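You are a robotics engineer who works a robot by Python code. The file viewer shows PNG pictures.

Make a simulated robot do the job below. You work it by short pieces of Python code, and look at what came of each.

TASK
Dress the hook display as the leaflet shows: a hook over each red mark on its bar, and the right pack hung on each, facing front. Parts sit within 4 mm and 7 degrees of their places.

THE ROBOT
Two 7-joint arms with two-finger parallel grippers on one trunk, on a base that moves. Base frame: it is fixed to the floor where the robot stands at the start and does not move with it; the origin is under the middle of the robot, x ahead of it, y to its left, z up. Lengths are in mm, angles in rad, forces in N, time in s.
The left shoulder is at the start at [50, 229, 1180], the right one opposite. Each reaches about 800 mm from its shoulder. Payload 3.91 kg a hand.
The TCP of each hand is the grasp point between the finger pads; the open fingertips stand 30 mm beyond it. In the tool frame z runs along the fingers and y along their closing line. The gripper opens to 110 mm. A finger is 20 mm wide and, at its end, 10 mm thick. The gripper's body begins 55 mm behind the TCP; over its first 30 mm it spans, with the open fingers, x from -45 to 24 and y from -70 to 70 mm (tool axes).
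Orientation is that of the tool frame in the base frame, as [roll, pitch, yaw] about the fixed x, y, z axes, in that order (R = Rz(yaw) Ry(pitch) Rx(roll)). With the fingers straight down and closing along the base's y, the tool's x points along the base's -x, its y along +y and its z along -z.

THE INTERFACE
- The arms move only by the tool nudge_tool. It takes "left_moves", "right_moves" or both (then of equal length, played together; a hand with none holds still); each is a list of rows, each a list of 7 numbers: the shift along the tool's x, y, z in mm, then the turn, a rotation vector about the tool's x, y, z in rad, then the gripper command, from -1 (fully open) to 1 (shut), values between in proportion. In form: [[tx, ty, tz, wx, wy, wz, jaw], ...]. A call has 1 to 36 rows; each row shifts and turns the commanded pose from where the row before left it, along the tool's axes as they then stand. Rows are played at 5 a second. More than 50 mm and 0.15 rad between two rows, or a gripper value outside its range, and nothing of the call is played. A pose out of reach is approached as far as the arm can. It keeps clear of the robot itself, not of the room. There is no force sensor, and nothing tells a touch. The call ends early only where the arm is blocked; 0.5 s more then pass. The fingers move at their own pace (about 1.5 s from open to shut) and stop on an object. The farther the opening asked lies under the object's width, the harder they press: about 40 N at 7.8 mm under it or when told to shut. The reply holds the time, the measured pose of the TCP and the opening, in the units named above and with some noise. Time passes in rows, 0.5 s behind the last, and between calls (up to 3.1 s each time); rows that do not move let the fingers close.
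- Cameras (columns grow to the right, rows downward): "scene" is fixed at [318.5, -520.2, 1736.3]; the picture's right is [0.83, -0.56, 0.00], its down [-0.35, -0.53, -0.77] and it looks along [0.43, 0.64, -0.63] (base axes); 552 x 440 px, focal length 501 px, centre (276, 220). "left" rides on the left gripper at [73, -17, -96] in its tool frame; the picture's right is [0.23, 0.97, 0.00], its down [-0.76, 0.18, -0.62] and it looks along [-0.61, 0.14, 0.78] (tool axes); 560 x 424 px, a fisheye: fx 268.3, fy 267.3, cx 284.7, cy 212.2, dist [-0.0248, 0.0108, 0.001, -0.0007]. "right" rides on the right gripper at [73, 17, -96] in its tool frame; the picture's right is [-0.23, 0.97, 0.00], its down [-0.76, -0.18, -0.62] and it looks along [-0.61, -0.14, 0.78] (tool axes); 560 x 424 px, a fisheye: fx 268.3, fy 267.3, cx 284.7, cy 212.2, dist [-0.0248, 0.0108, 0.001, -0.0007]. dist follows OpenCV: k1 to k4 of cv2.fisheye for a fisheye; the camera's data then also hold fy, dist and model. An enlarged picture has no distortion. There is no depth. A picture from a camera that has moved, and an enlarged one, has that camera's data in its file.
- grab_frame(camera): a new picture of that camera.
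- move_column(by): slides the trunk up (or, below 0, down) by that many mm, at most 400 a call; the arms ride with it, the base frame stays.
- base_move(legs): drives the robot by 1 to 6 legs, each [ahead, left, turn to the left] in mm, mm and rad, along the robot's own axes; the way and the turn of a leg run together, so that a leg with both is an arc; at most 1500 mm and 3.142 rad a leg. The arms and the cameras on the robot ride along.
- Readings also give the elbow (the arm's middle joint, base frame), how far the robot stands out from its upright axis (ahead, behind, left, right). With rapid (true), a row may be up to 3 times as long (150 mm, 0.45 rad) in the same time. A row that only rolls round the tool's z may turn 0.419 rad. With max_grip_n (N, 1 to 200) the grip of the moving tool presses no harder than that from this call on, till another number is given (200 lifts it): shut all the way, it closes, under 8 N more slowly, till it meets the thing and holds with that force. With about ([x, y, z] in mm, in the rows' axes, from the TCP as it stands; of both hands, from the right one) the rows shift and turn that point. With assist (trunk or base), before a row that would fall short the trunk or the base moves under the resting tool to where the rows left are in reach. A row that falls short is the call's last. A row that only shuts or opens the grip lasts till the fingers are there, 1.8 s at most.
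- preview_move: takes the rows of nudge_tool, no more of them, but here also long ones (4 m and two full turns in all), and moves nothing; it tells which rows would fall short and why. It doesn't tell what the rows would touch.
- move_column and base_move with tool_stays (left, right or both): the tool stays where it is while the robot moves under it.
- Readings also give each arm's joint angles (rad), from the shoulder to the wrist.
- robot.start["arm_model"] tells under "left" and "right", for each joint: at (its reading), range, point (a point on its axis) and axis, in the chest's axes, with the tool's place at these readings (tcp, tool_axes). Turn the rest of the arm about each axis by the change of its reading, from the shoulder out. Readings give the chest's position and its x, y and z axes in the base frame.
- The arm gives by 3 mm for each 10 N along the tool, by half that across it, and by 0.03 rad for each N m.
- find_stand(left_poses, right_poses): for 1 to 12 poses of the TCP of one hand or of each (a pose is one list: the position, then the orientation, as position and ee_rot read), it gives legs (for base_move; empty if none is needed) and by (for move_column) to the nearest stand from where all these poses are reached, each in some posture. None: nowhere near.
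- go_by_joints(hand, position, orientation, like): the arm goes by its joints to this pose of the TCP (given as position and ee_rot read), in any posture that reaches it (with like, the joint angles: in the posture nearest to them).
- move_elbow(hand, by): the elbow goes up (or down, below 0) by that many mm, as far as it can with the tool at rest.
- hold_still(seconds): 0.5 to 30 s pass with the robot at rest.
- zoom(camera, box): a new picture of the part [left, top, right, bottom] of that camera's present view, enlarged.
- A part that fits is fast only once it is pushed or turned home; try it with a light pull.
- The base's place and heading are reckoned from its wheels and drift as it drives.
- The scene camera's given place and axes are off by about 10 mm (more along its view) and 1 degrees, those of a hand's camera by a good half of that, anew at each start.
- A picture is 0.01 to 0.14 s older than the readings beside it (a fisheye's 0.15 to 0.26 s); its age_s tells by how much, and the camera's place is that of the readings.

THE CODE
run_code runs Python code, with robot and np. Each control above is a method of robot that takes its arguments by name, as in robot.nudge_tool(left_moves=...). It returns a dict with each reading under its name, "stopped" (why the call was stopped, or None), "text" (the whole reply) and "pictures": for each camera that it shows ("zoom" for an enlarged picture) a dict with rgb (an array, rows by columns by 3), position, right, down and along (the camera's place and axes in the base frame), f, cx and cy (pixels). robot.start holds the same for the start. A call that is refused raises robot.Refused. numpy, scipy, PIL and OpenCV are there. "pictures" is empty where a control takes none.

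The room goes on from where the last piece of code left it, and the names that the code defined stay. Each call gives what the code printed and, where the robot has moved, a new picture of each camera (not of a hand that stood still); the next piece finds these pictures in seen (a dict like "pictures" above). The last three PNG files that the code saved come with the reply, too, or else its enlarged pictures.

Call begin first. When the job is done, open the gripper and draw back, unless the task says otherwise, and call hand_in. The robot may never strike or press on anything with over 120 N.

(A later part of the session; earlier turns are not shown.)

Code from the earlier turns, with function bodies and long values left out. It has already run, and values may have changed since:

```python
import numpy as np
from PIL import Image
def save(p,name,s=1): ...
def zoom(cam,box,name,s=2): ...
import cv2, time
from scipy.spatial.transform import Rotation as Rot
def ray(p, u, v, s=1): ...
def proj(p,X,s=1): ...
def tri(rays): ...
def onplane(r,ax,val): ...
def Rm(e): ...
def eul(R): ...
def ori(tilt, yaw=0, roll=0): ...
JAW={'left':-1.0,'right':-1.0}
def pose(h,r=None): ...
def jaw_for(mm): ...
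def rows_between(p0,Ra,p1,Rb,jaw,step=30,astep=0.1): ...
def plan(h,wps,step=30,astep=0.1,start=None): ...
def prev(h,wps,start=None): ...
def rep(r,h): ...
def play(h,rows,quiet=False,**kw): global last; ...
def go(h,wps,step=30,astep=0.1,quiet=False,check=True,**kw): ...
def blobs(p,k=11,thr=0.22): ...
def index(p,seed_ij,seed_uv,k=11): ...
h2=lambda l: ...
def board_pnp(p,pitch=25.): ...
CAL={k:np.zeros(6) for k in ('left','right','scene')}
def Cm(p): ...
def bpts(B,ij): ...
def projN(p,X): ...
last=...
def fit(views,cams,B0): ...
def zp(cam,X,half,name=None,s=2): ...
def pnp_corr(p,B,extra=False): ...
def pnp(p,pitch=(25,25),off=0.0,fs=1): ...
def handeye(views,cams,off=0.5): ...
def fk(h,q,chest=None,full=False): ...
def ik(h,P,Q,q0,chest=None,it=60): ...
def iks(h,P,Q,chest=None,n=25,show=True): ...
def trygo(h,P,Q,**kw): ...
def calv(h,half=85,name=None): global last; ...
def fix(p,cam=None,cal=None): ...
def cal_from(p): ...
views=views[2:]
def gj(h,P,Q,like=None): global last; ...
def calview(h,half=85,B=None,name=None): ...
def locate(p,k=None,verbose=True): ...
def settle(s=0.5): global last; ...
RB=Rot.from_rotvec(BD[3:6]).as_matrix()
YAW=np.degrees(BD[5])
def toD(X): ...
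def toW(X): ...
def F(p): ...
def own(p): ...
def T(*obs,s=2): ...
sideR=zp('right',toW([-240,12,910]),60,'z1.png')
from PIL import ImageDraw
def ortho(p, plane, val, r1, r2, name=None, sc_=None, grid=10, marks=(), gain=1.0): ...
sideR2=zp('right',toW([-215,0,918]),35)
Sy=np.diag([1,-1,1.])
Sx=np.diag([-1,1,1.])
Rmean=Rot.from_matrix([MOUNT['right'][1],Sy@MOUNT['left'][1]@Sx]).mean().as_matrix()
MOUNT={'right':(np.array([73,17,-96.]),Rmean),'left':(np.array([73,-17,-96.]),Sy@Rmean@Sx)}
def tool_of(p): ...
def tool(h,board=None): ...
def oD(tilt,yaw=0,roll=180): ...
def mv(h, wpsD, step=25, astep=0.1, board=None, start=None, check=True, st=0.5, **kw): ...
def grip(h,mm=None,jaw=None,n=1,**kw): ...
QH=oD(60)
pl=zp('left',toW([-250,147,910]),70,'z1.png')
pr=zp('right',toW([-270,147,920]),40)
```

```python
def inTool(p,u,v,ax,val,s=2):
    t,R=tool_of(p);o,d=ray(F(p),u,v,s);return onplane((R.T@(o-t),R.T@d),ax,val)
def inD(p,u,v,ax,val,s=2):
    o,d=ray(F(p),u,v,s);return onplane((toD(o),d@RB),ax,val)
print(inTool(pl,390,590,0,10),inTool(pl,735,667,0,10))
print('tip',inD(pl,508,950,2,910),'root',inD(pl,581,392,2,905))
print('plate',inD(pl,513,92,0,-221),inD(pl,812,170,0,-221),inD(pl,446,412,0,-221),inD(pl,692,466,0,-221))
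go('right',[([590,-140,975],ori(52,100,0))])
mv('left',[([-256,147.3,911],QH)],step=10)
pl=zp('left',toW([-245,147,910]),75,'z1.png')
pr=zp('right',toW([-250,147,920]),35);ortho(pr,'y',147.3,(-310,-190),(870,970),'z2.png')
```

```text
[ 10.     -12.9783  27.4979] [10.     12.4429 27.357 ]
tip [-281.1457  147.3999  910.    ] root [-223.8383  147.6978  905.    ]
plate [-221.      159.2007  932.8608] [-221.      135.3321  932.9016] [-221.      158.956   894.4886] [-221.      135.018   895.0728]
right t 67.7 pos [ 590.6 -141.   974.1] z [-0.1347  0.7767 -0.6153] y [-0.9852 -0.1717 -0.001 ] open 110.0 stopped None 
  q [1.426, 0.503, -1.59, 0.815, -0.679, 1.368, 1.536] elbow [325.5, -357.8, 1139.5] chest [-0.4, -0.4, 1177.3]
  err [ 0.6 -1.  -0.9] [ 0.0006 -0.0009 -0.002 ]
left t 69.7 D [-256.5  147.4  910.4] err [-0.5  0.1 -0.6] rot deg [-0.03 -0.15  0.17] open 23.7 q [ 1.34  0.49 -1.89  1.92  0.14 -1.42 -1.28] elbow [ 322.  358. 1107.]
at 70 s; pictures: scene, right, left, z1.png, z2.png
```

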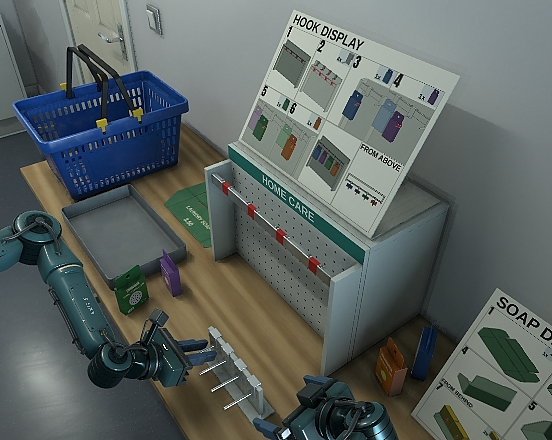

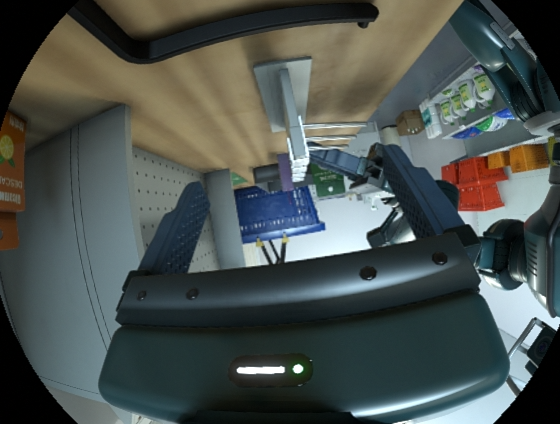

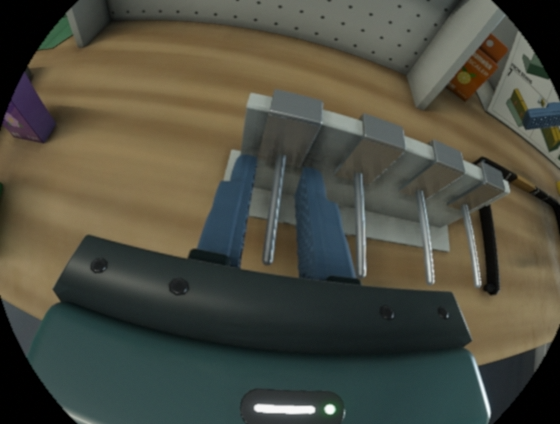

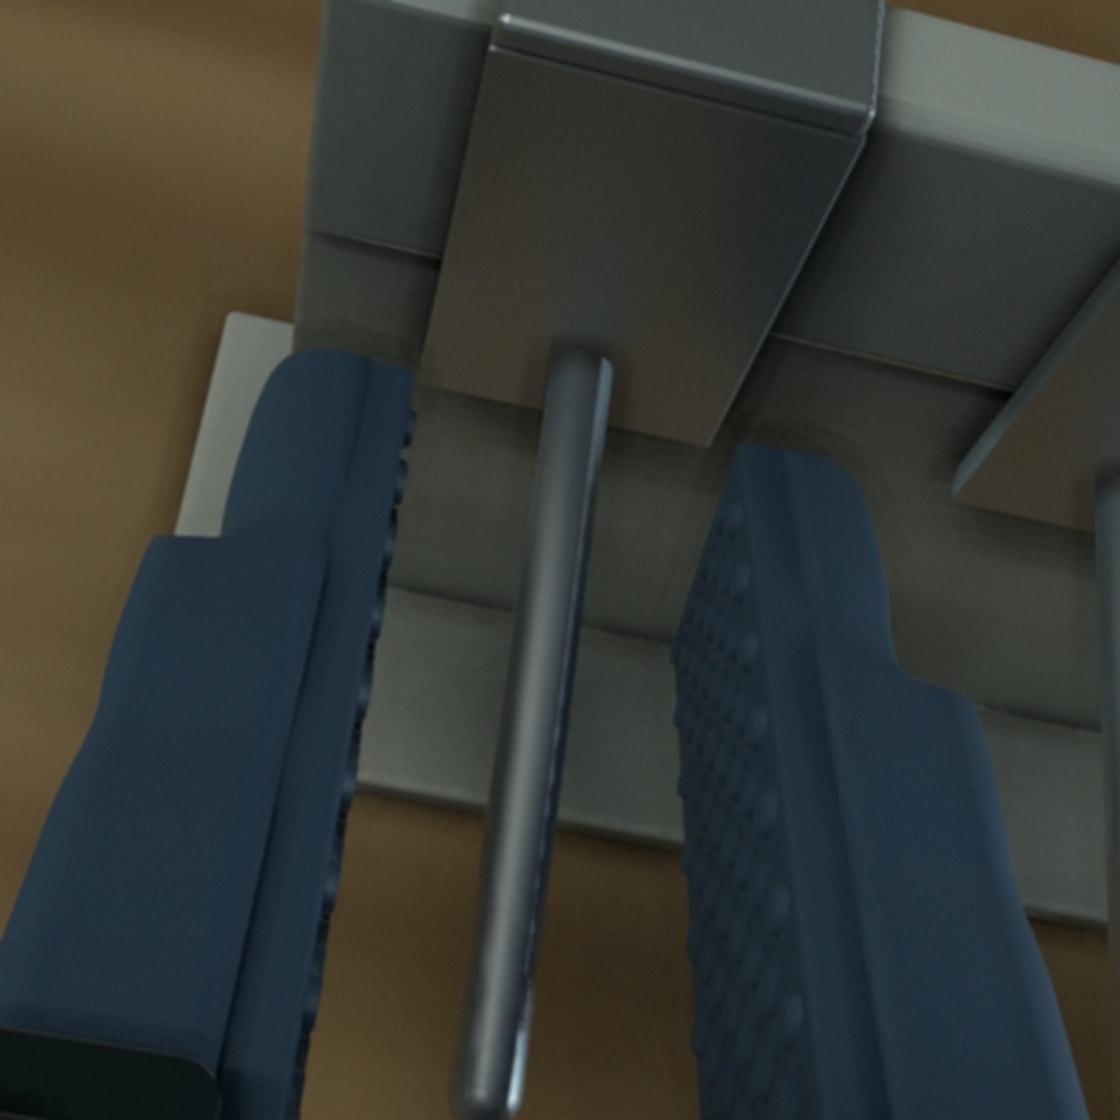

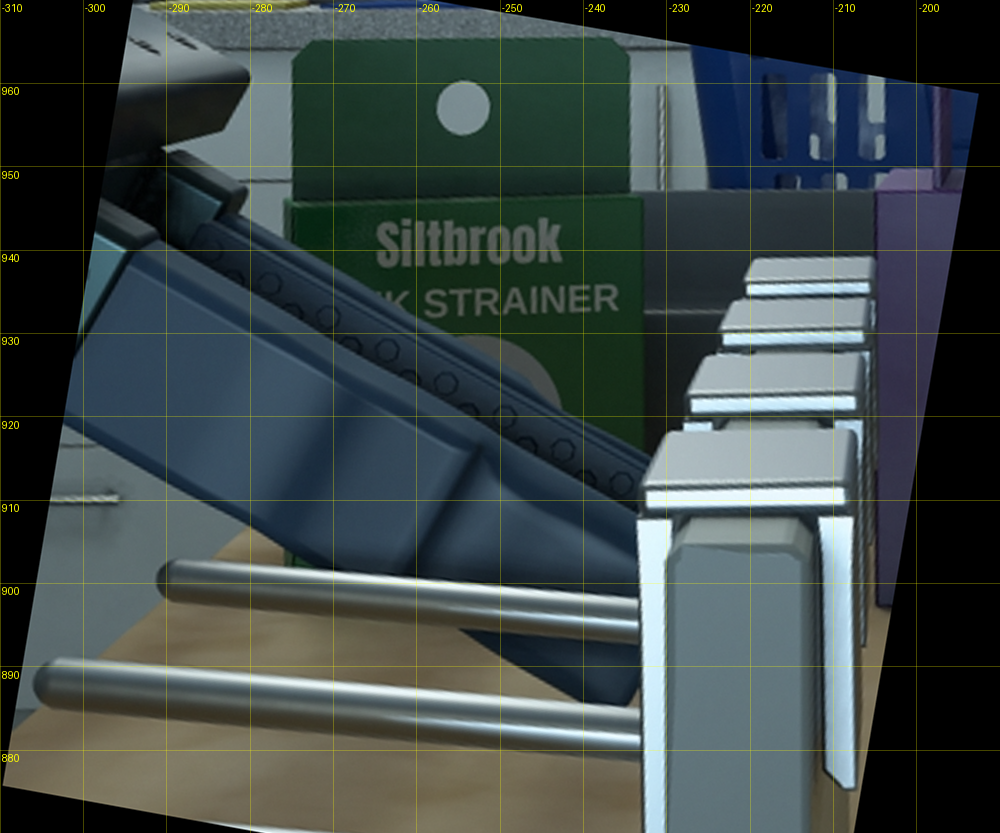

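```python
grip('left',jaw=1.0,n=2);settle()
g1=tool('left',[0,150,900]);print(toD(g1[0]))
pl0=zp('left',toW([-235,147,920]),75,'z1.png')
p0=toD(tool('left')[0])
mv('left',[(p0+[0,0,12],None)],step=3)
mv('left',[(p0+[0,0,50],None)],step=6)
pl=zp('left',toW([-235,147,970]),75,'z2.png')
pr=zp('right',toW([-240,147,970]),35);ortho(pr,'y',135.3,(-290,-190),(925,1005),'z3.png')
```

```text
left opening 3.6 None
  view left n 20 res 0.03 shift mm [0.0713 1.6935] cal diff [-0.3763 -0.5327 -0.8877  0.0018 -0.0007  0.0001]
[-256.2101  147.0058  911.6953]
left t 72.9 D [-256.1  146.5  923. ] err [0.4 0.2 0.2] rot deg None open 3.6 q [ 1.36  0.5  -1.87  1.94  0.18 -1.43 -1.31] elbow [ 323.  360. 1113.]
left t 75.2 D [-255.7  147.2  959.3] err [ 0.9  0.9 -1.5] rot deg None open 3.6 q [ 1.43  0.52 -1.83  2.    0.26 -1.47 -1.36] elbow [ 326.  368. 1135.]
at 75 s; pictures: scene, left, z1.png, z2.png, z3.png
```

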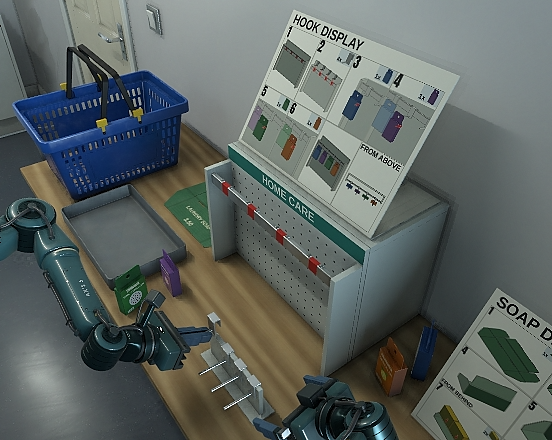

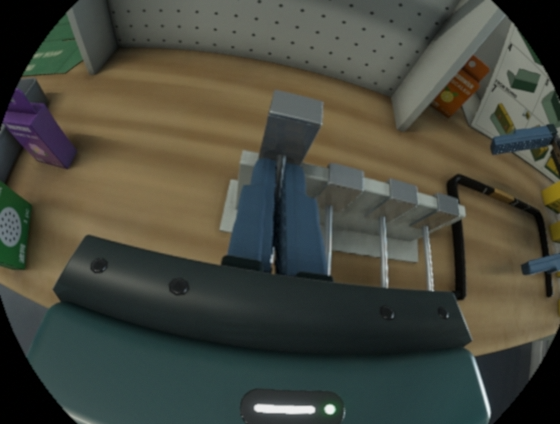

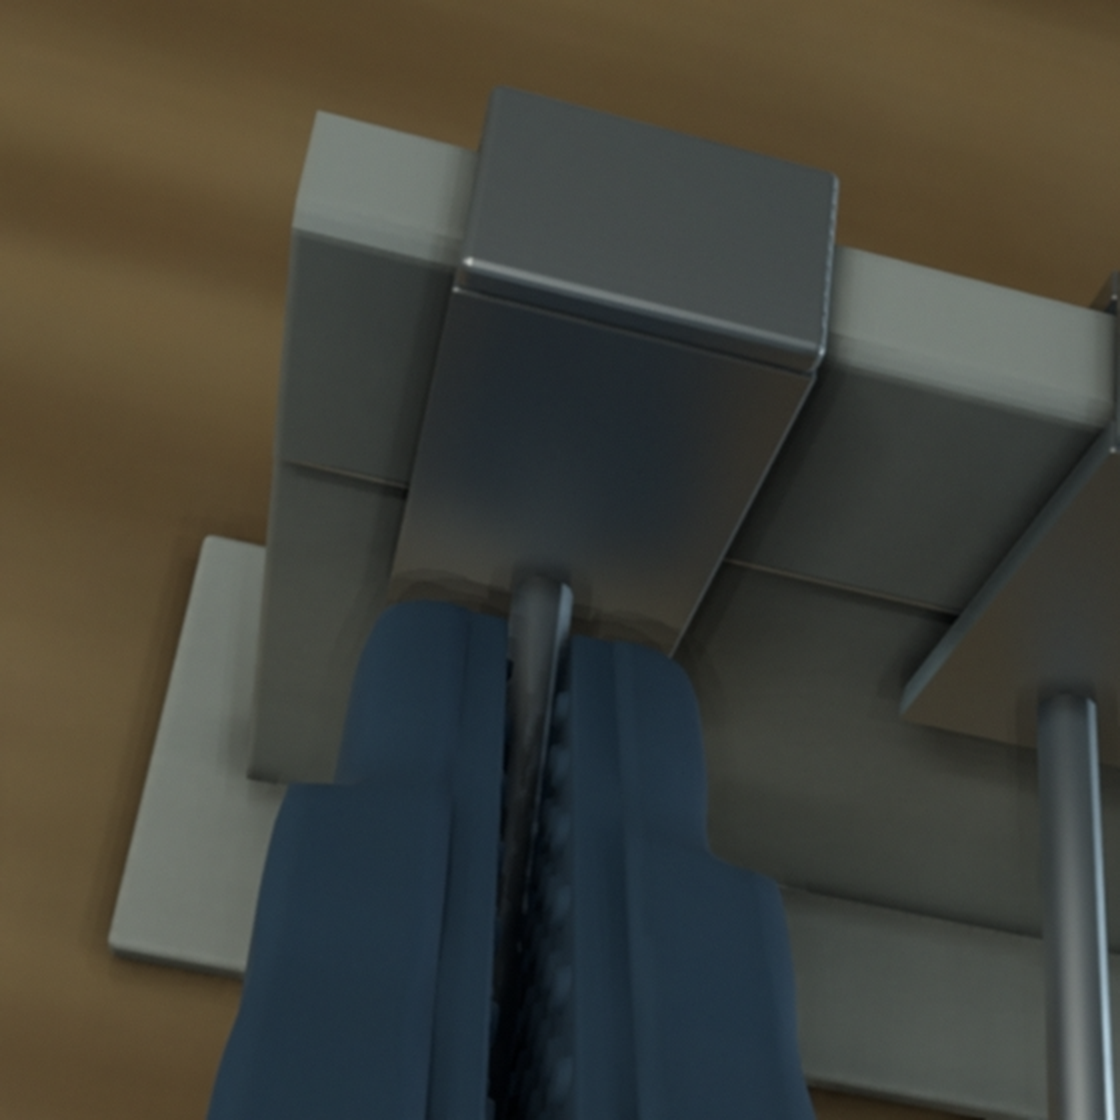

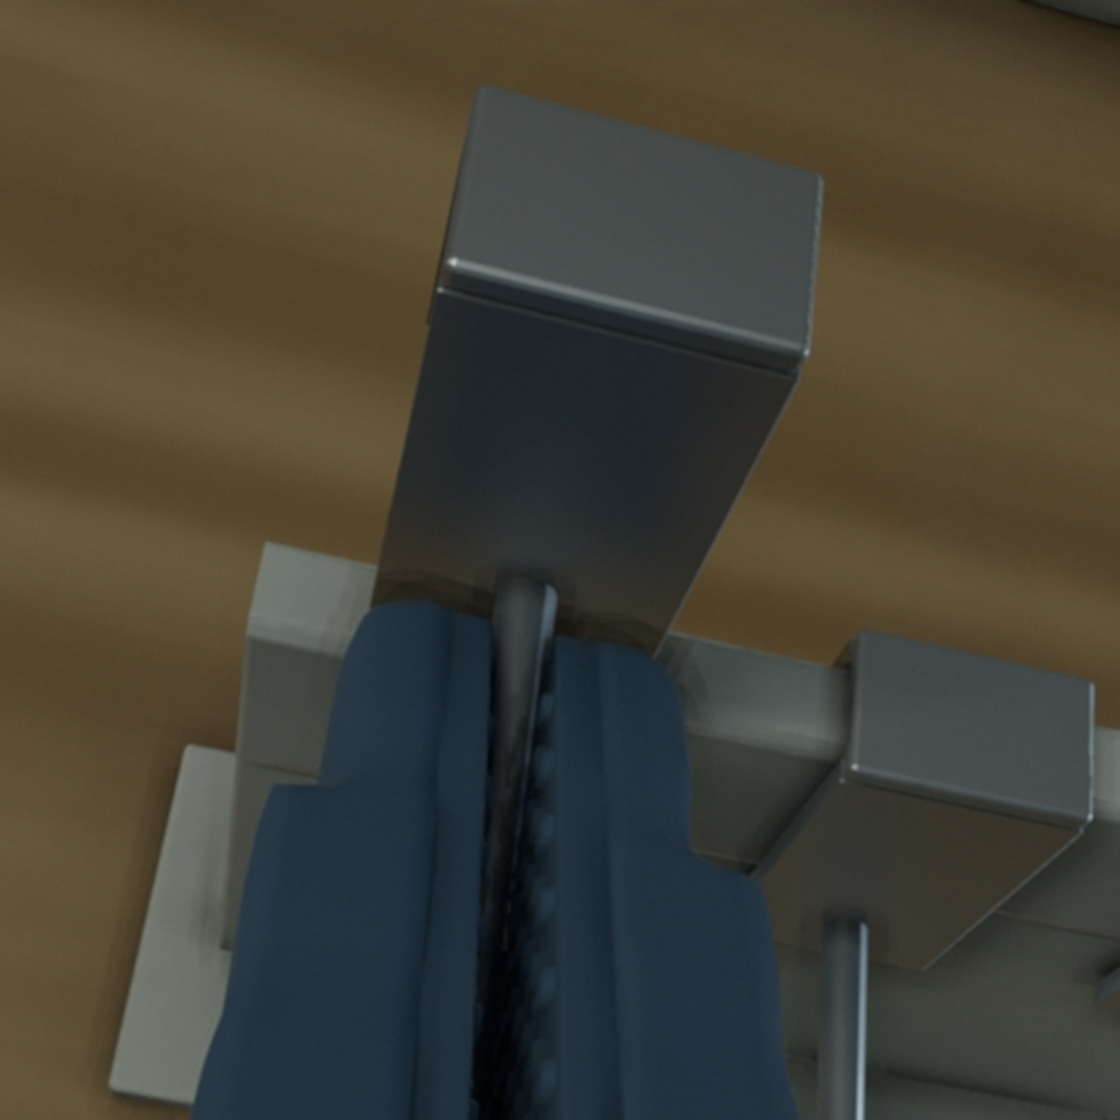

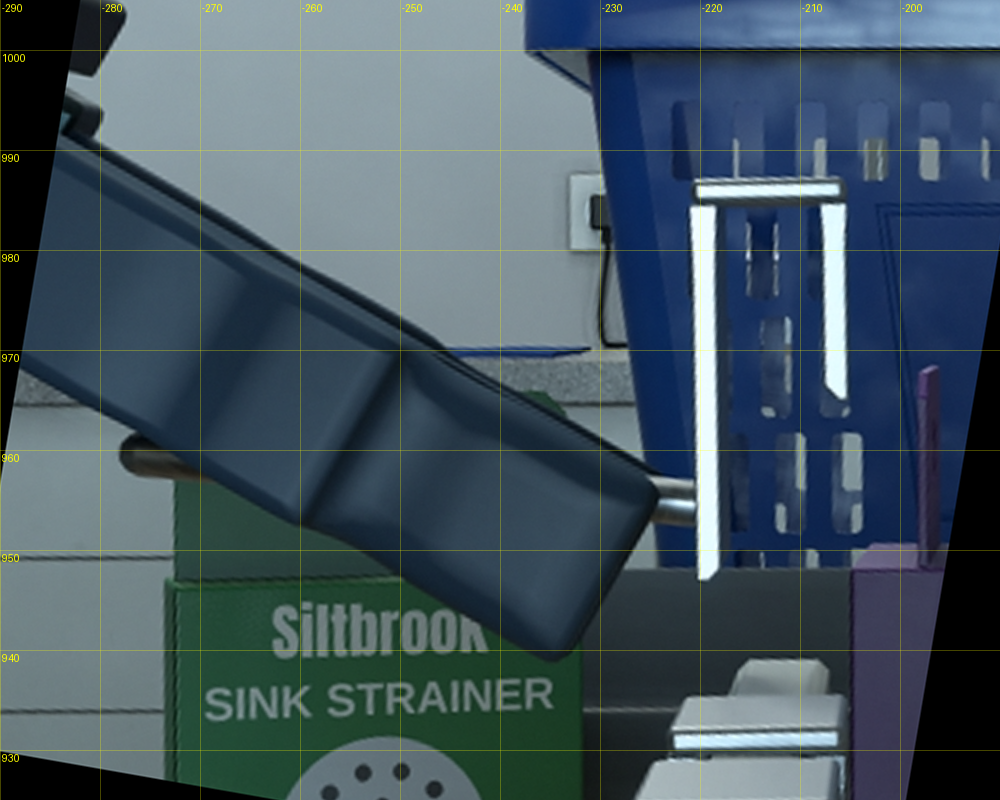

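```python
QI=oD(59.3)
go('right',[([570,-160,1060],ori(52,85,0)),([610,-130,1130],ori(52,72,0))])
mv('left',[([-250,160,1030],QH),([-160,300,1140],QI),([-100,350,1150],QI)])
def showhook(y,z,tag=''):
    pl=zp('left',toW([-50,y,z+12]),95,'z1.png');own(pl);t,R=tool_of(pl);print('tool D',toD(t).round(2),'rot',np.degrees(Rot.from_matrix(R@QI.T).as_rotvec()).round(2))
    ps=zp('scene',toW([-55,y,z+5]),25,'z2.png')
    pr=zp('right',toW([-60,y,z+5]),25);ortho(pr,'y',y-12,(-105,-15),(1080,1185),'z3.png')
    return pl,ps,pr
pl,ps,pr=showhook(350,1150)
```

```text
right t 76.9 pos [ 609.  -130.1 1130.8] z [ 0.2473  0.7478 -0.6161] y [-0.9509  0.3096 -0.0059] open 110.0 stopped None 
  q [1.77, 0.695, -1.681, 1.25, -0.771, 0.976, 2.246] elbow [295.7, -410.8, 1227.7] chest [-0.3, -0.1, 1177.4]
  err [-1.  -0.1  0.8] [-0.0023 -0.0055 -0.0006]
left t 80.9 D [-101.9  351.1 1149.1] err [-1.9  1.1 -0.9] rot deg [-0.1  -0.09  0.12] open 3.6 q [ 1.74  0.91 -1.61  1.58  0.88 -0.94 -2.17] elbow [ 254.  460. 1217.]
  view left n 29 res 0.11 shift mm [-1.2361  0.5658] cal diff [ 0.5121 -0.1071 -2.3123 -0.0005  0.0007  0.0007]
tool D [-102.59  350.89 1151.38] rot [-0.13 -0.08  0.06]
at 81 s; pictures: scene, right, left, z1.png, z2.png, z3.png
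```

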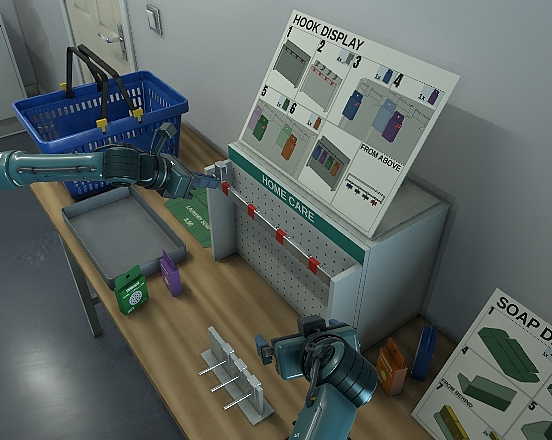

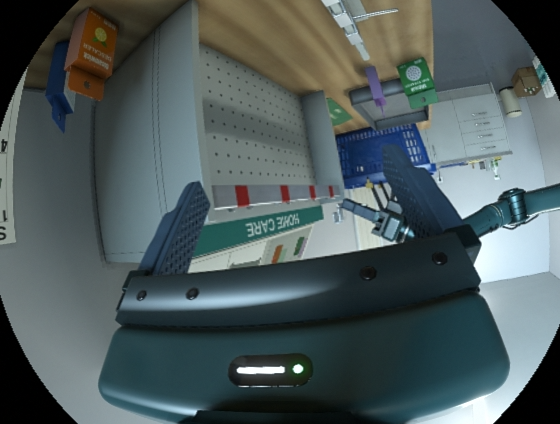

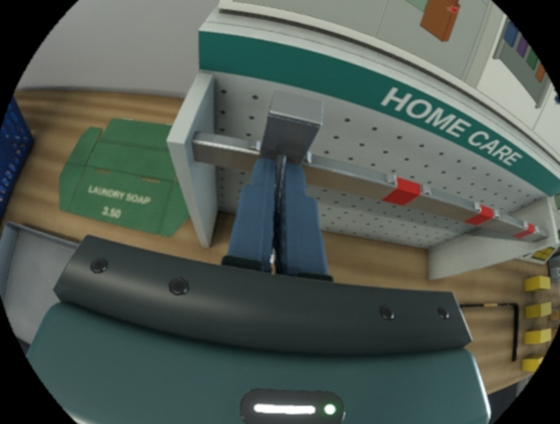

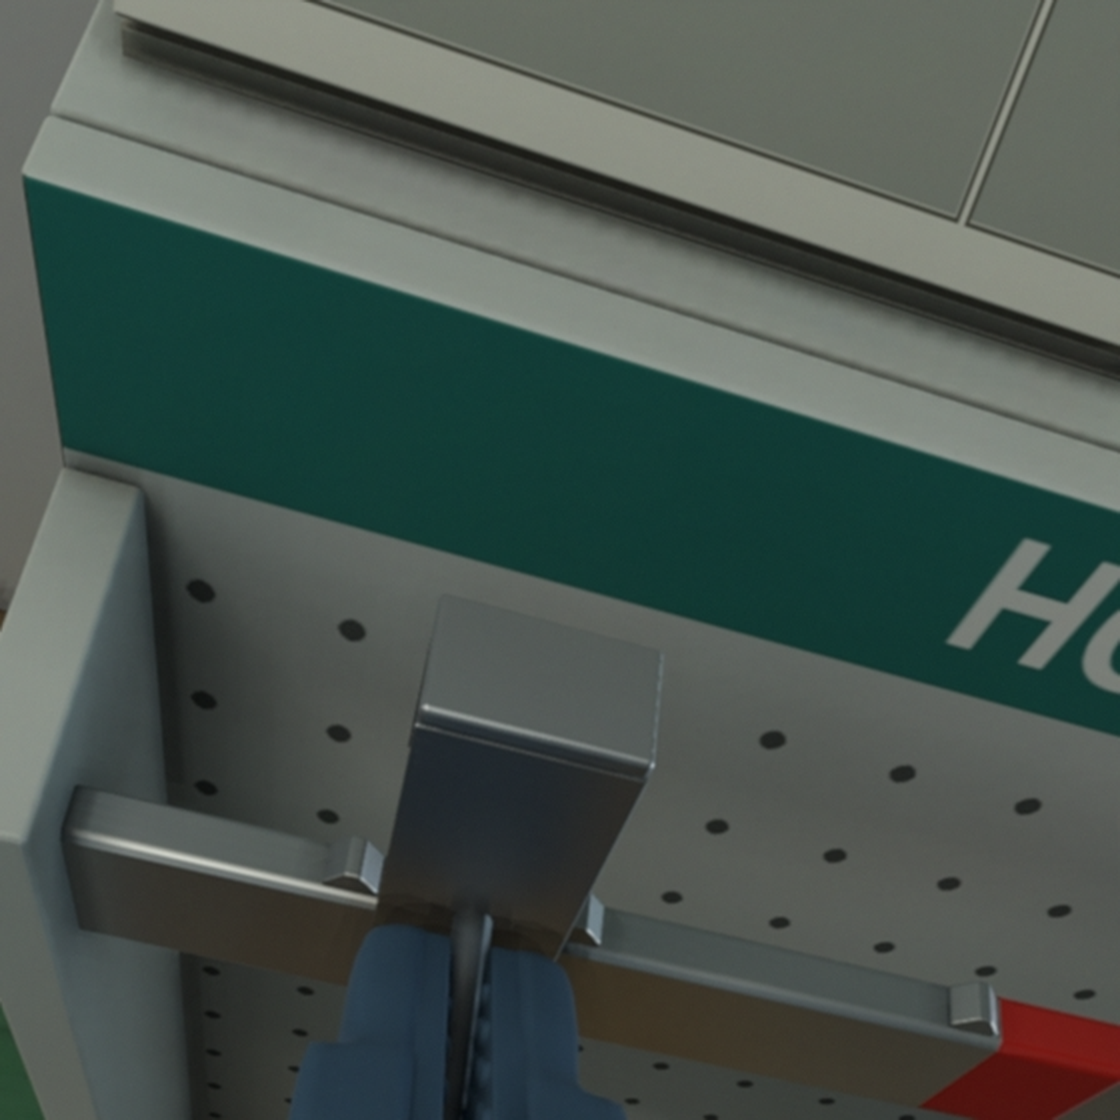

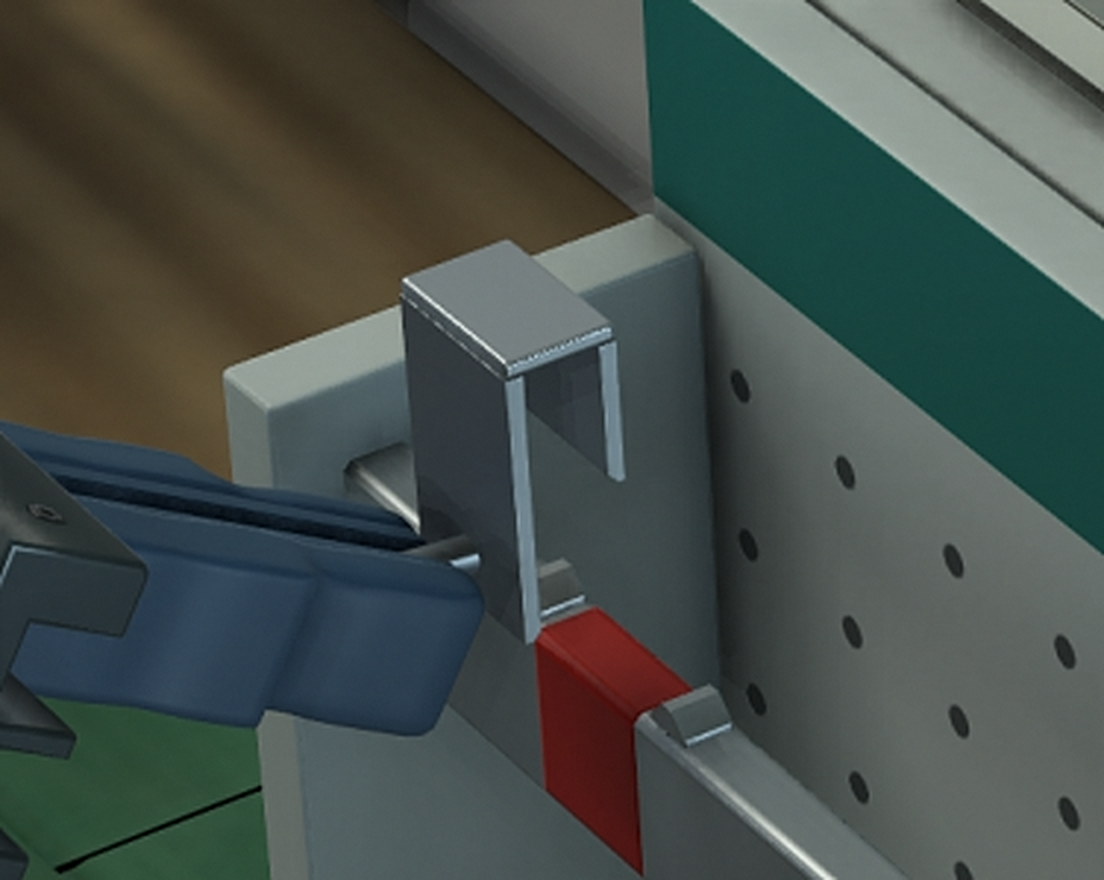

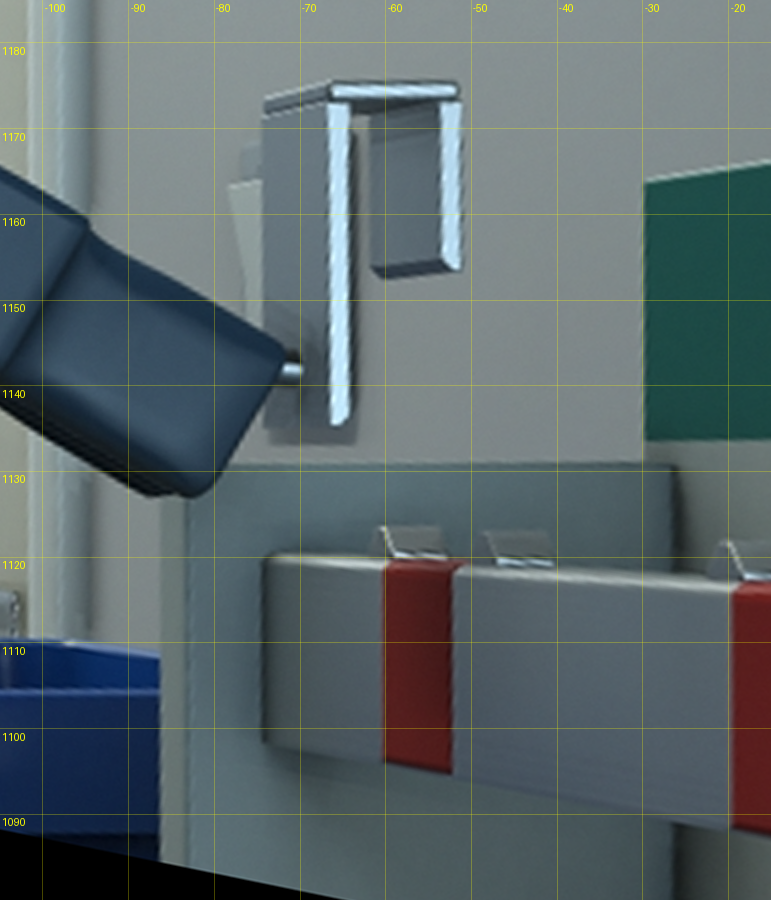

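```python
t,R=tool_of(pl);tD=toD(t)
for nm,a_,b_ in [('seam R',(506,378),(646,779)),('seam L',(402,298),(416,726)),('back R',(610,329),(663,657)),('back L',(509,240),(444,594))]:
    X,r=T((ps,*a_),(pl,*b_));print(nm,X,r,X-tD)
print('mark top right front',inD(ps,638,722,0,-55),'bottom',inD(ps,642,876,0,-55))
print('m2 left edge in left cam',inD(pl,1000,1046,0,-55),inD(pl,1002,998,2,1120.5))
pr2=zp('right',toW([0,200,1000]),45);own(pr2)
pr['own']=pr2['own'];ortho(pr,'y',338.7,(-85,-35),(1100,1180),'z3.png',grid=5)
```

```text
seam R [ -68.8268  339.4249 1174.6962] [0.07, 0.07] [ 33.7607 -11.4675  23.3209]
seam L [ -68.8673  363.0455 1173.8625] [0.1, 0.1] [33.7201 12.1531 22.4872]
back R [ -54.2343  339.2141 1176.338 ] [0.06, 0.06] [ 48.3531 -11.6783  24.9627]
back L [ -53.838   362.7609 1176.5837] [0.01, 0.01] [48.7495 11.8685 25.2084]
mark top right front [ -55.      337.1366 1120.4496] bottom [ -55.      338.5139 1096.1404]
m2 left edge in left cam [ -55.      262.0441 1120.615 ] [ -45.911   261.1302 1120.5   ]
  view right n 92 res 0.03 shift mm [-3.6063 -0.6197] cal diff [ 1.8502  0.4055 -0.3389 -0.0004  0.0018  0.0013]
at 81 s; pictures: z3.png
```

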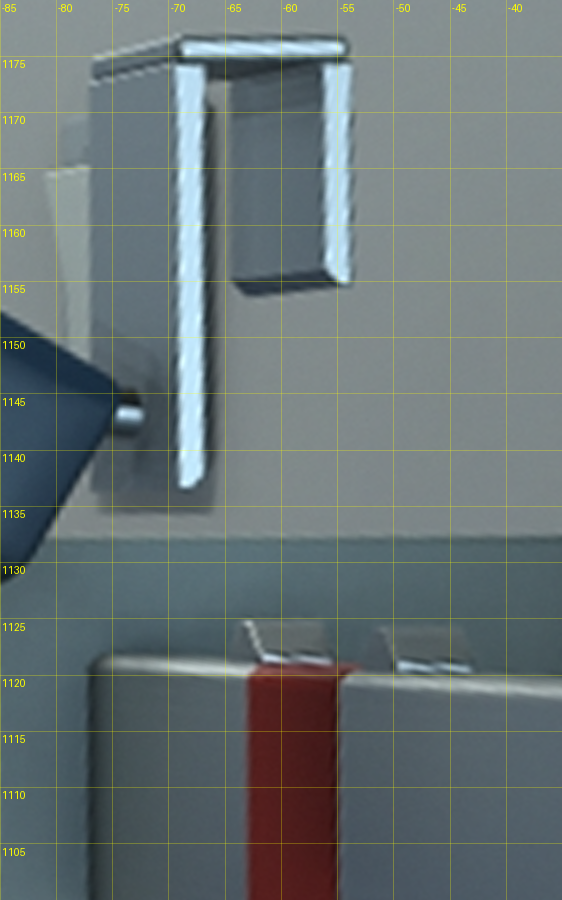

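```python
def tool_b(h,y):
    p=zp(h,toW([0,y,1060]),100);own(p);t,R=tool_of(p);print('  toolD',toD(t).round(2));return t,R
def mvrel(h,d,step=3,st=0.5,Q=None,s=None,**kw):
    s=s or tool(h)
    r=play(h,plan(h,[(s[0]+RB@np.array(d,float),Q)],step,0.1,s),True,**kw)
    if r['stopped']: rep(r,h);raise RuntimeError('stopped')
    if st: settle(st)
def servo(h,target,yb,step=4,Q=None,tol=0.4,n=3):
    for i in range(n):
        s=tool_b(h,yb);d=np.array(target)-toD(s[0])
        if np.abs(d).max()<tol: break
        mvrel(h,d,step,Q=Q if i==0 else None,s=s)
    else: s=tool_b(h,yb)
    return toD(s[0])
servo('left',[-91.3,349.8,1140],300,n=2)
servo('left',[-91.3,349.8,1121],300,step=3,n=2)
def showhook(y,z):
    pl=zp('left',toW([-55,y,z+5]),70,'z1.png')
    ps=zp('scene',toW([-55,y,z+5]),25,'z2.png')
    pr2=zp('right',toW([0,200,1000]),45);own(pr2)
    pr=zp('right',toW([-60,y,z+5]),25);pr['own']=pr2['own'];ortho(pr,'y',y-11.8,(-85,-25),(1075,1155),'z3.png',grid=5)
    return pl,ps,pr
pl,ps,pr=showhook(350,1121)
```

```text
view left n 73 res 0.08 shift mm [-1.3063  0.0346] cal diff [ 0.7347  0.0405 -2.3921 -0.0002 -0.0002  0.0005]
  toolD [-102.7   350.78 1151.44]
  view left n 61 res 0.12 shift mm [1.3554 1.0323] cal diff [-1.6824 -1.2863 -1.3897 -0.0011  0.0003 -0.0011]
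  toolD [ -90.55  349.42 1140.47]
  view left n 64 res 0.21 shift mm [-2.3957 -0.0885] cal diff [ 1.447  -0.7238  0.3898 -0.0018  0.0015  0.0014]
  toolD [ -91.38  349.98 1140.47]
  view left n 64 res 0.22 shift mm [-2.3876 -0.0852] cal diff [ 1.4403 -0.7226  0.391  -0.0018  0.0015  0.0014]
  toolD [ -91.38  349.98 1140.47]
  view left n 70 res 0.18 shift mm [-1.3886  0.1513] cal diff [ 0.6506 -0.304  -1.8892 -0.      0.0001  0.0015]
  toolD [ -90.81  350.6  1120.55]
  view left n 69 res 0.17 shift mm [-1.3289  0.1003] cal diff [ 0.541  -0.1566 -1.7007  0.0004  0.0004  0.0015]
  toolD [ -90.89  350.66 1120.35]
  view right n 92 res 0.03 shift mm [-3.5951 -0.5691] cal diff [ 1.8591  0.3894 -0.425  -0.0004  0.0018  0.0013]
at 87 s; pictures: scene, left, z1.png, z2.png, z3.png
```

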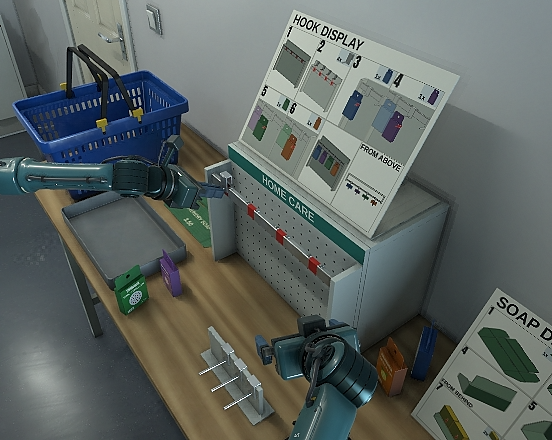

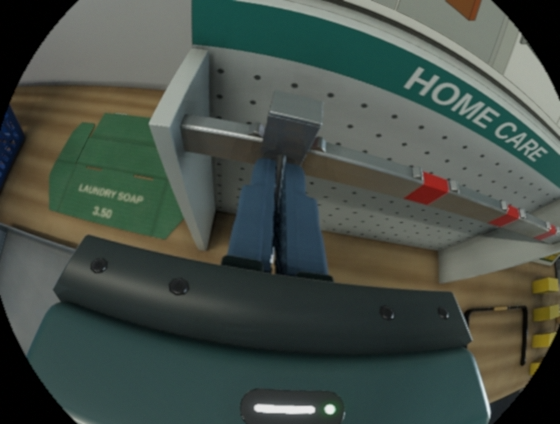

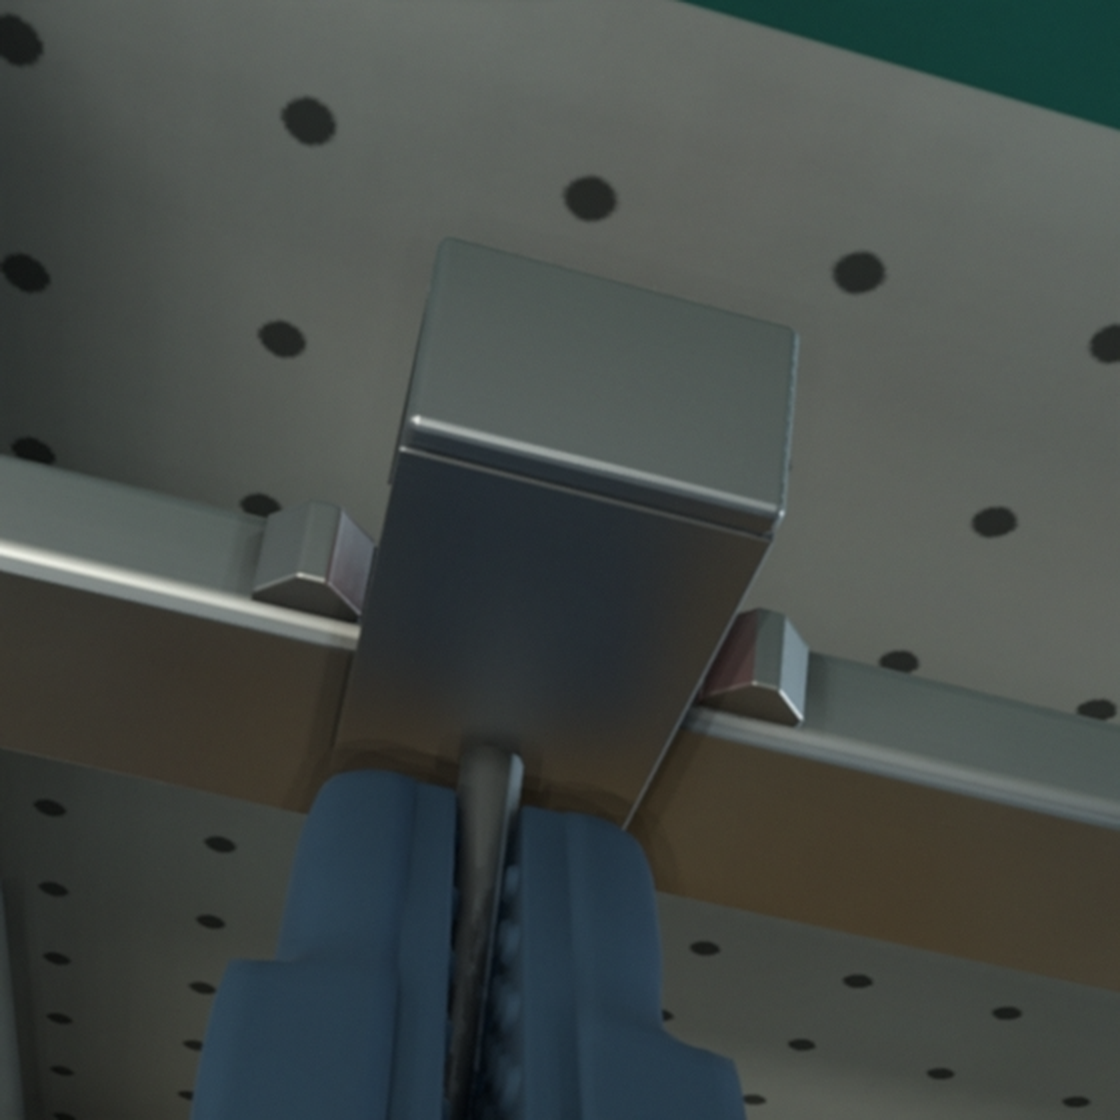

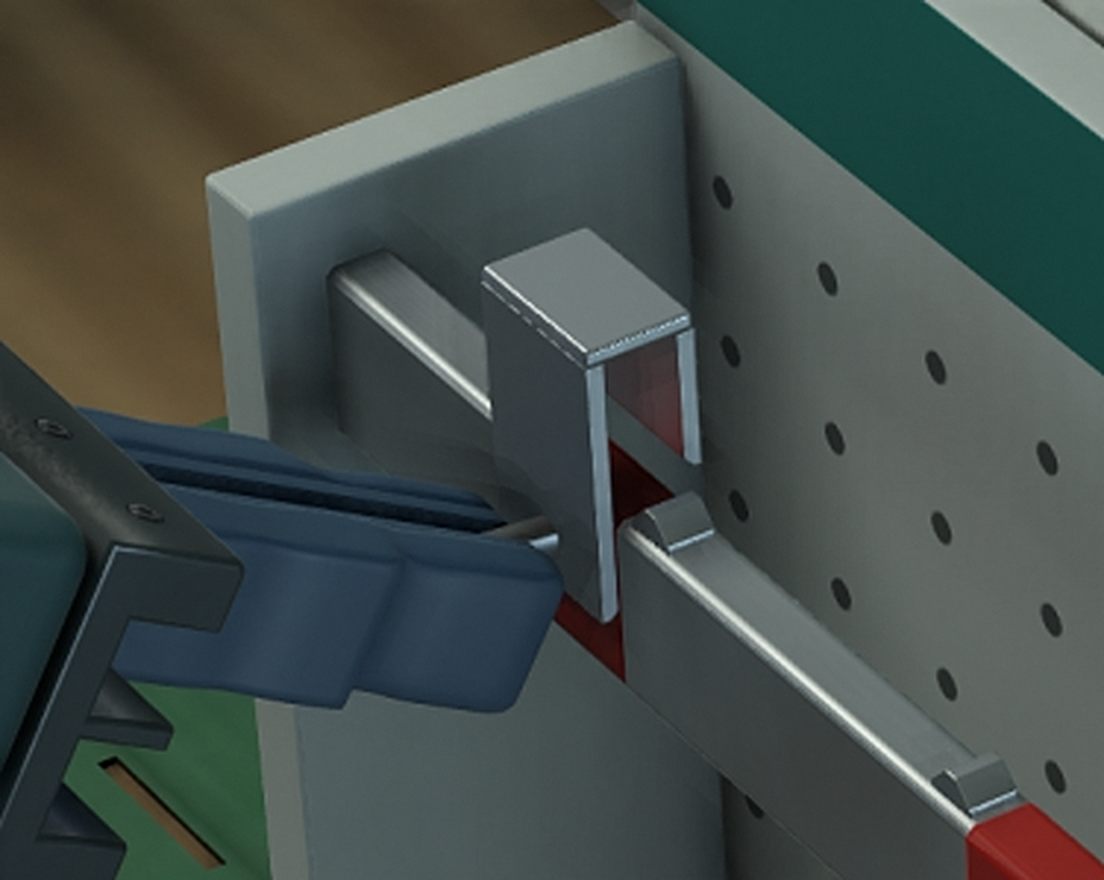

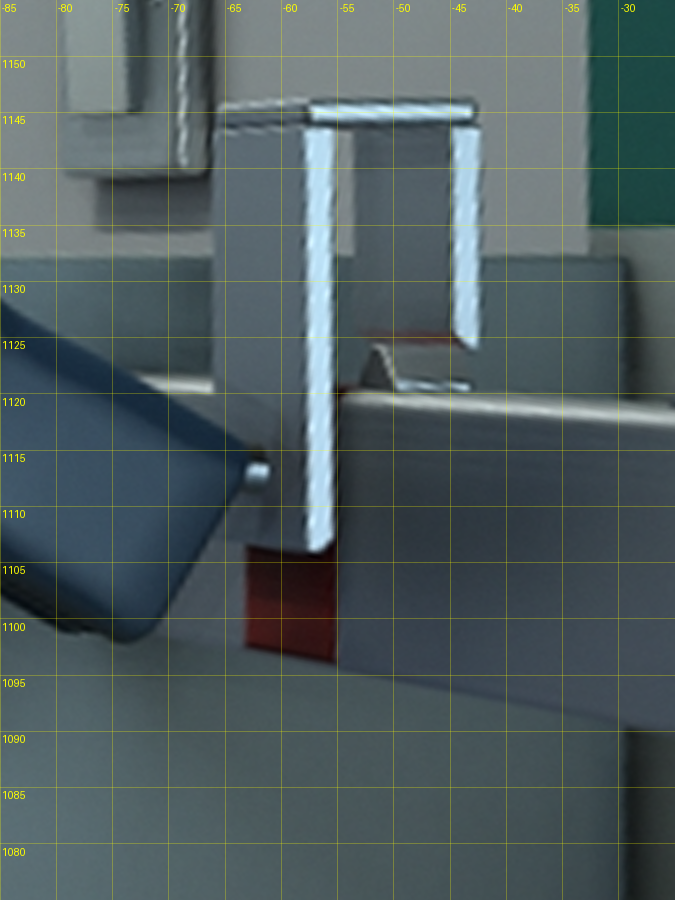

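```python
mvrel('left',[-0.3,-0.6,-12],step=2);s=tool_b('left',300)
d=np.array([-91.2,349.9,1097.6])-toD(s[0]);print(d)
mvrel('left',[0,d[1],d[2]],step=2);s=tool_b('left',300)
pl,ps,pr=showhook(350,1100)
```

```text
view left n 60 res 0.07 shift mm [-0.1985  0.0235] cal diff [-0.5603 -0.0342 -1.6159  0.0005  0.0001  0.0001]
  toolD [ -91.64  349.77 1108.44]
[  0.4409   0.125  -10.8367]
  view left n 68 res 0.06 shift mm [-1.0922  0.5415] cal diff [ 0.5753 -0.2171 -2.4379  0.0009 -0.0005  0.0017]
  toolD [ -91.59  348.32 1098.4 ]
  view right n 92 res 0.03 shift mm [-3.5345 -0.6448] cal diff [ 1.8193  0.4497 -0.4442 -0.0004  0.0018  0.0013]
at 91 s; pictures: scene, left, z1.png, z2.png, z3.png
```

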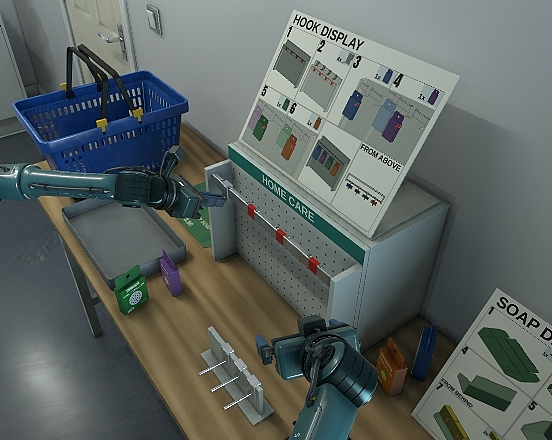

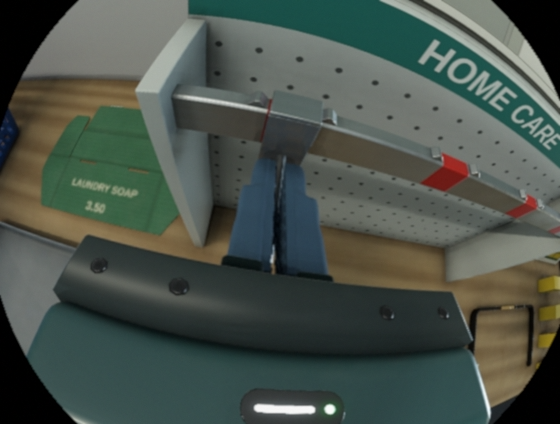

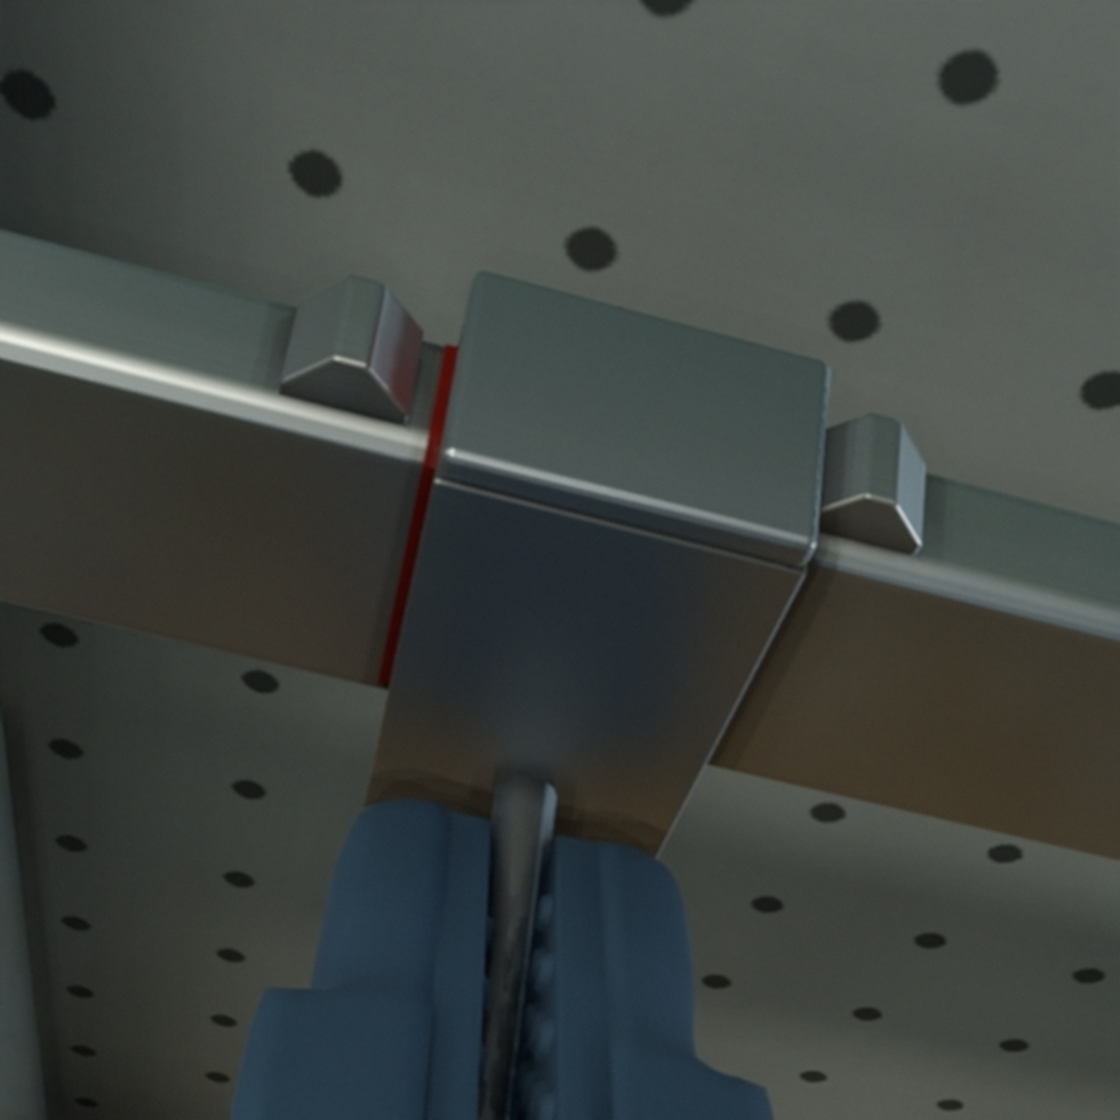

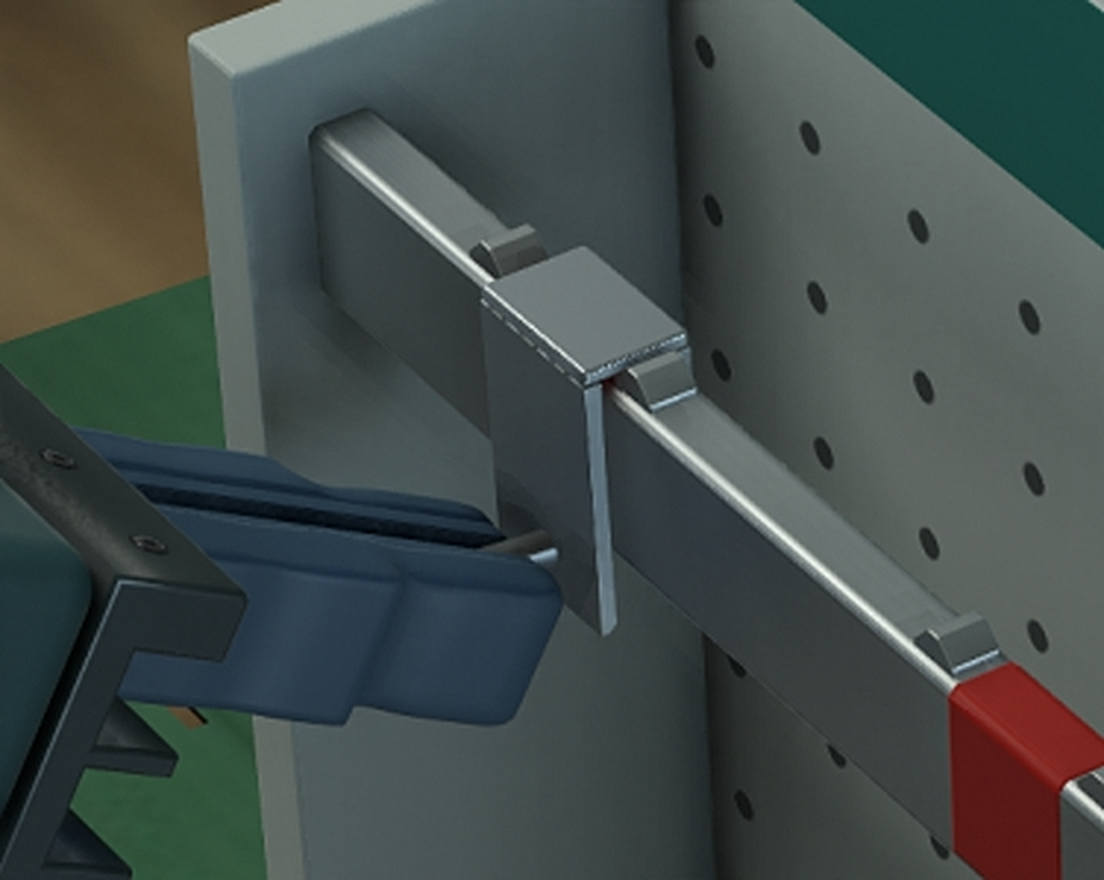

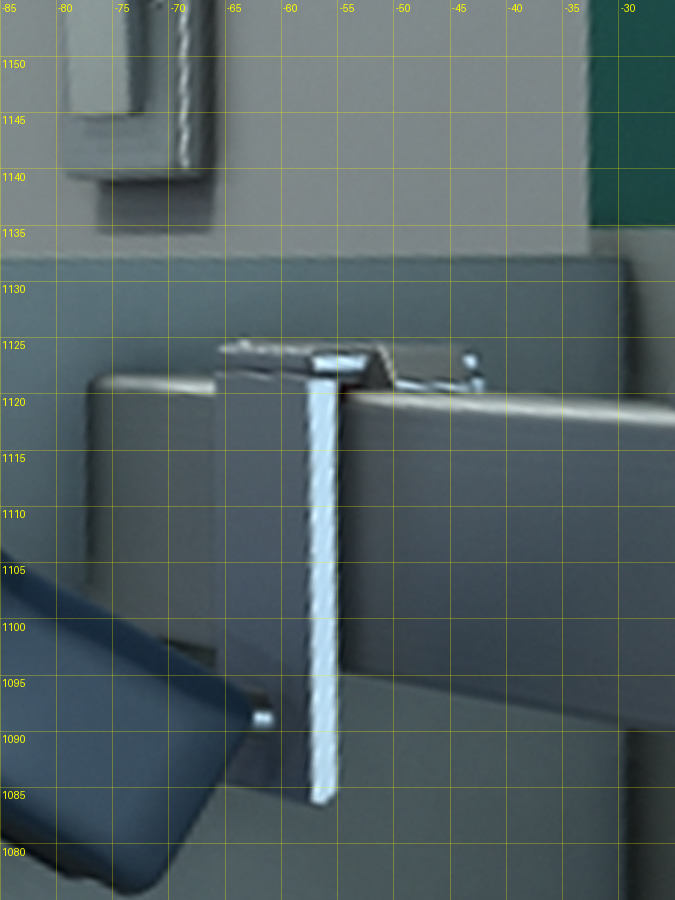

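```python
mvrel('left',[0,1.5,0],step=2);mvrel('left',[0,0,-1.5],step=2);s=tool_b('left',300)
grip('left',24);settle()
mvrel('left',[-43,0,25],step=10)
pl,ps,pr=showhook(350,1100)
```

```text
view left n 63 res 0.06 shift mm [-1.0999 -0.8657] cal diff [ 0.8669  0.7389 -0.7887 -0.0003  0.0001  0.0009]
  toolD [ -91.59  349.52 1097.14]
left opening 23.6 None
  view right n 92 res 0.04 shift mm [-3.6094 -0.5562] cal diff [ 1.8758  0.3897 -0.4541 -0.0004  0.0018  0.0013]
at 96 s; pictures: scene, left, z1.png, z2.png, z3.png
```

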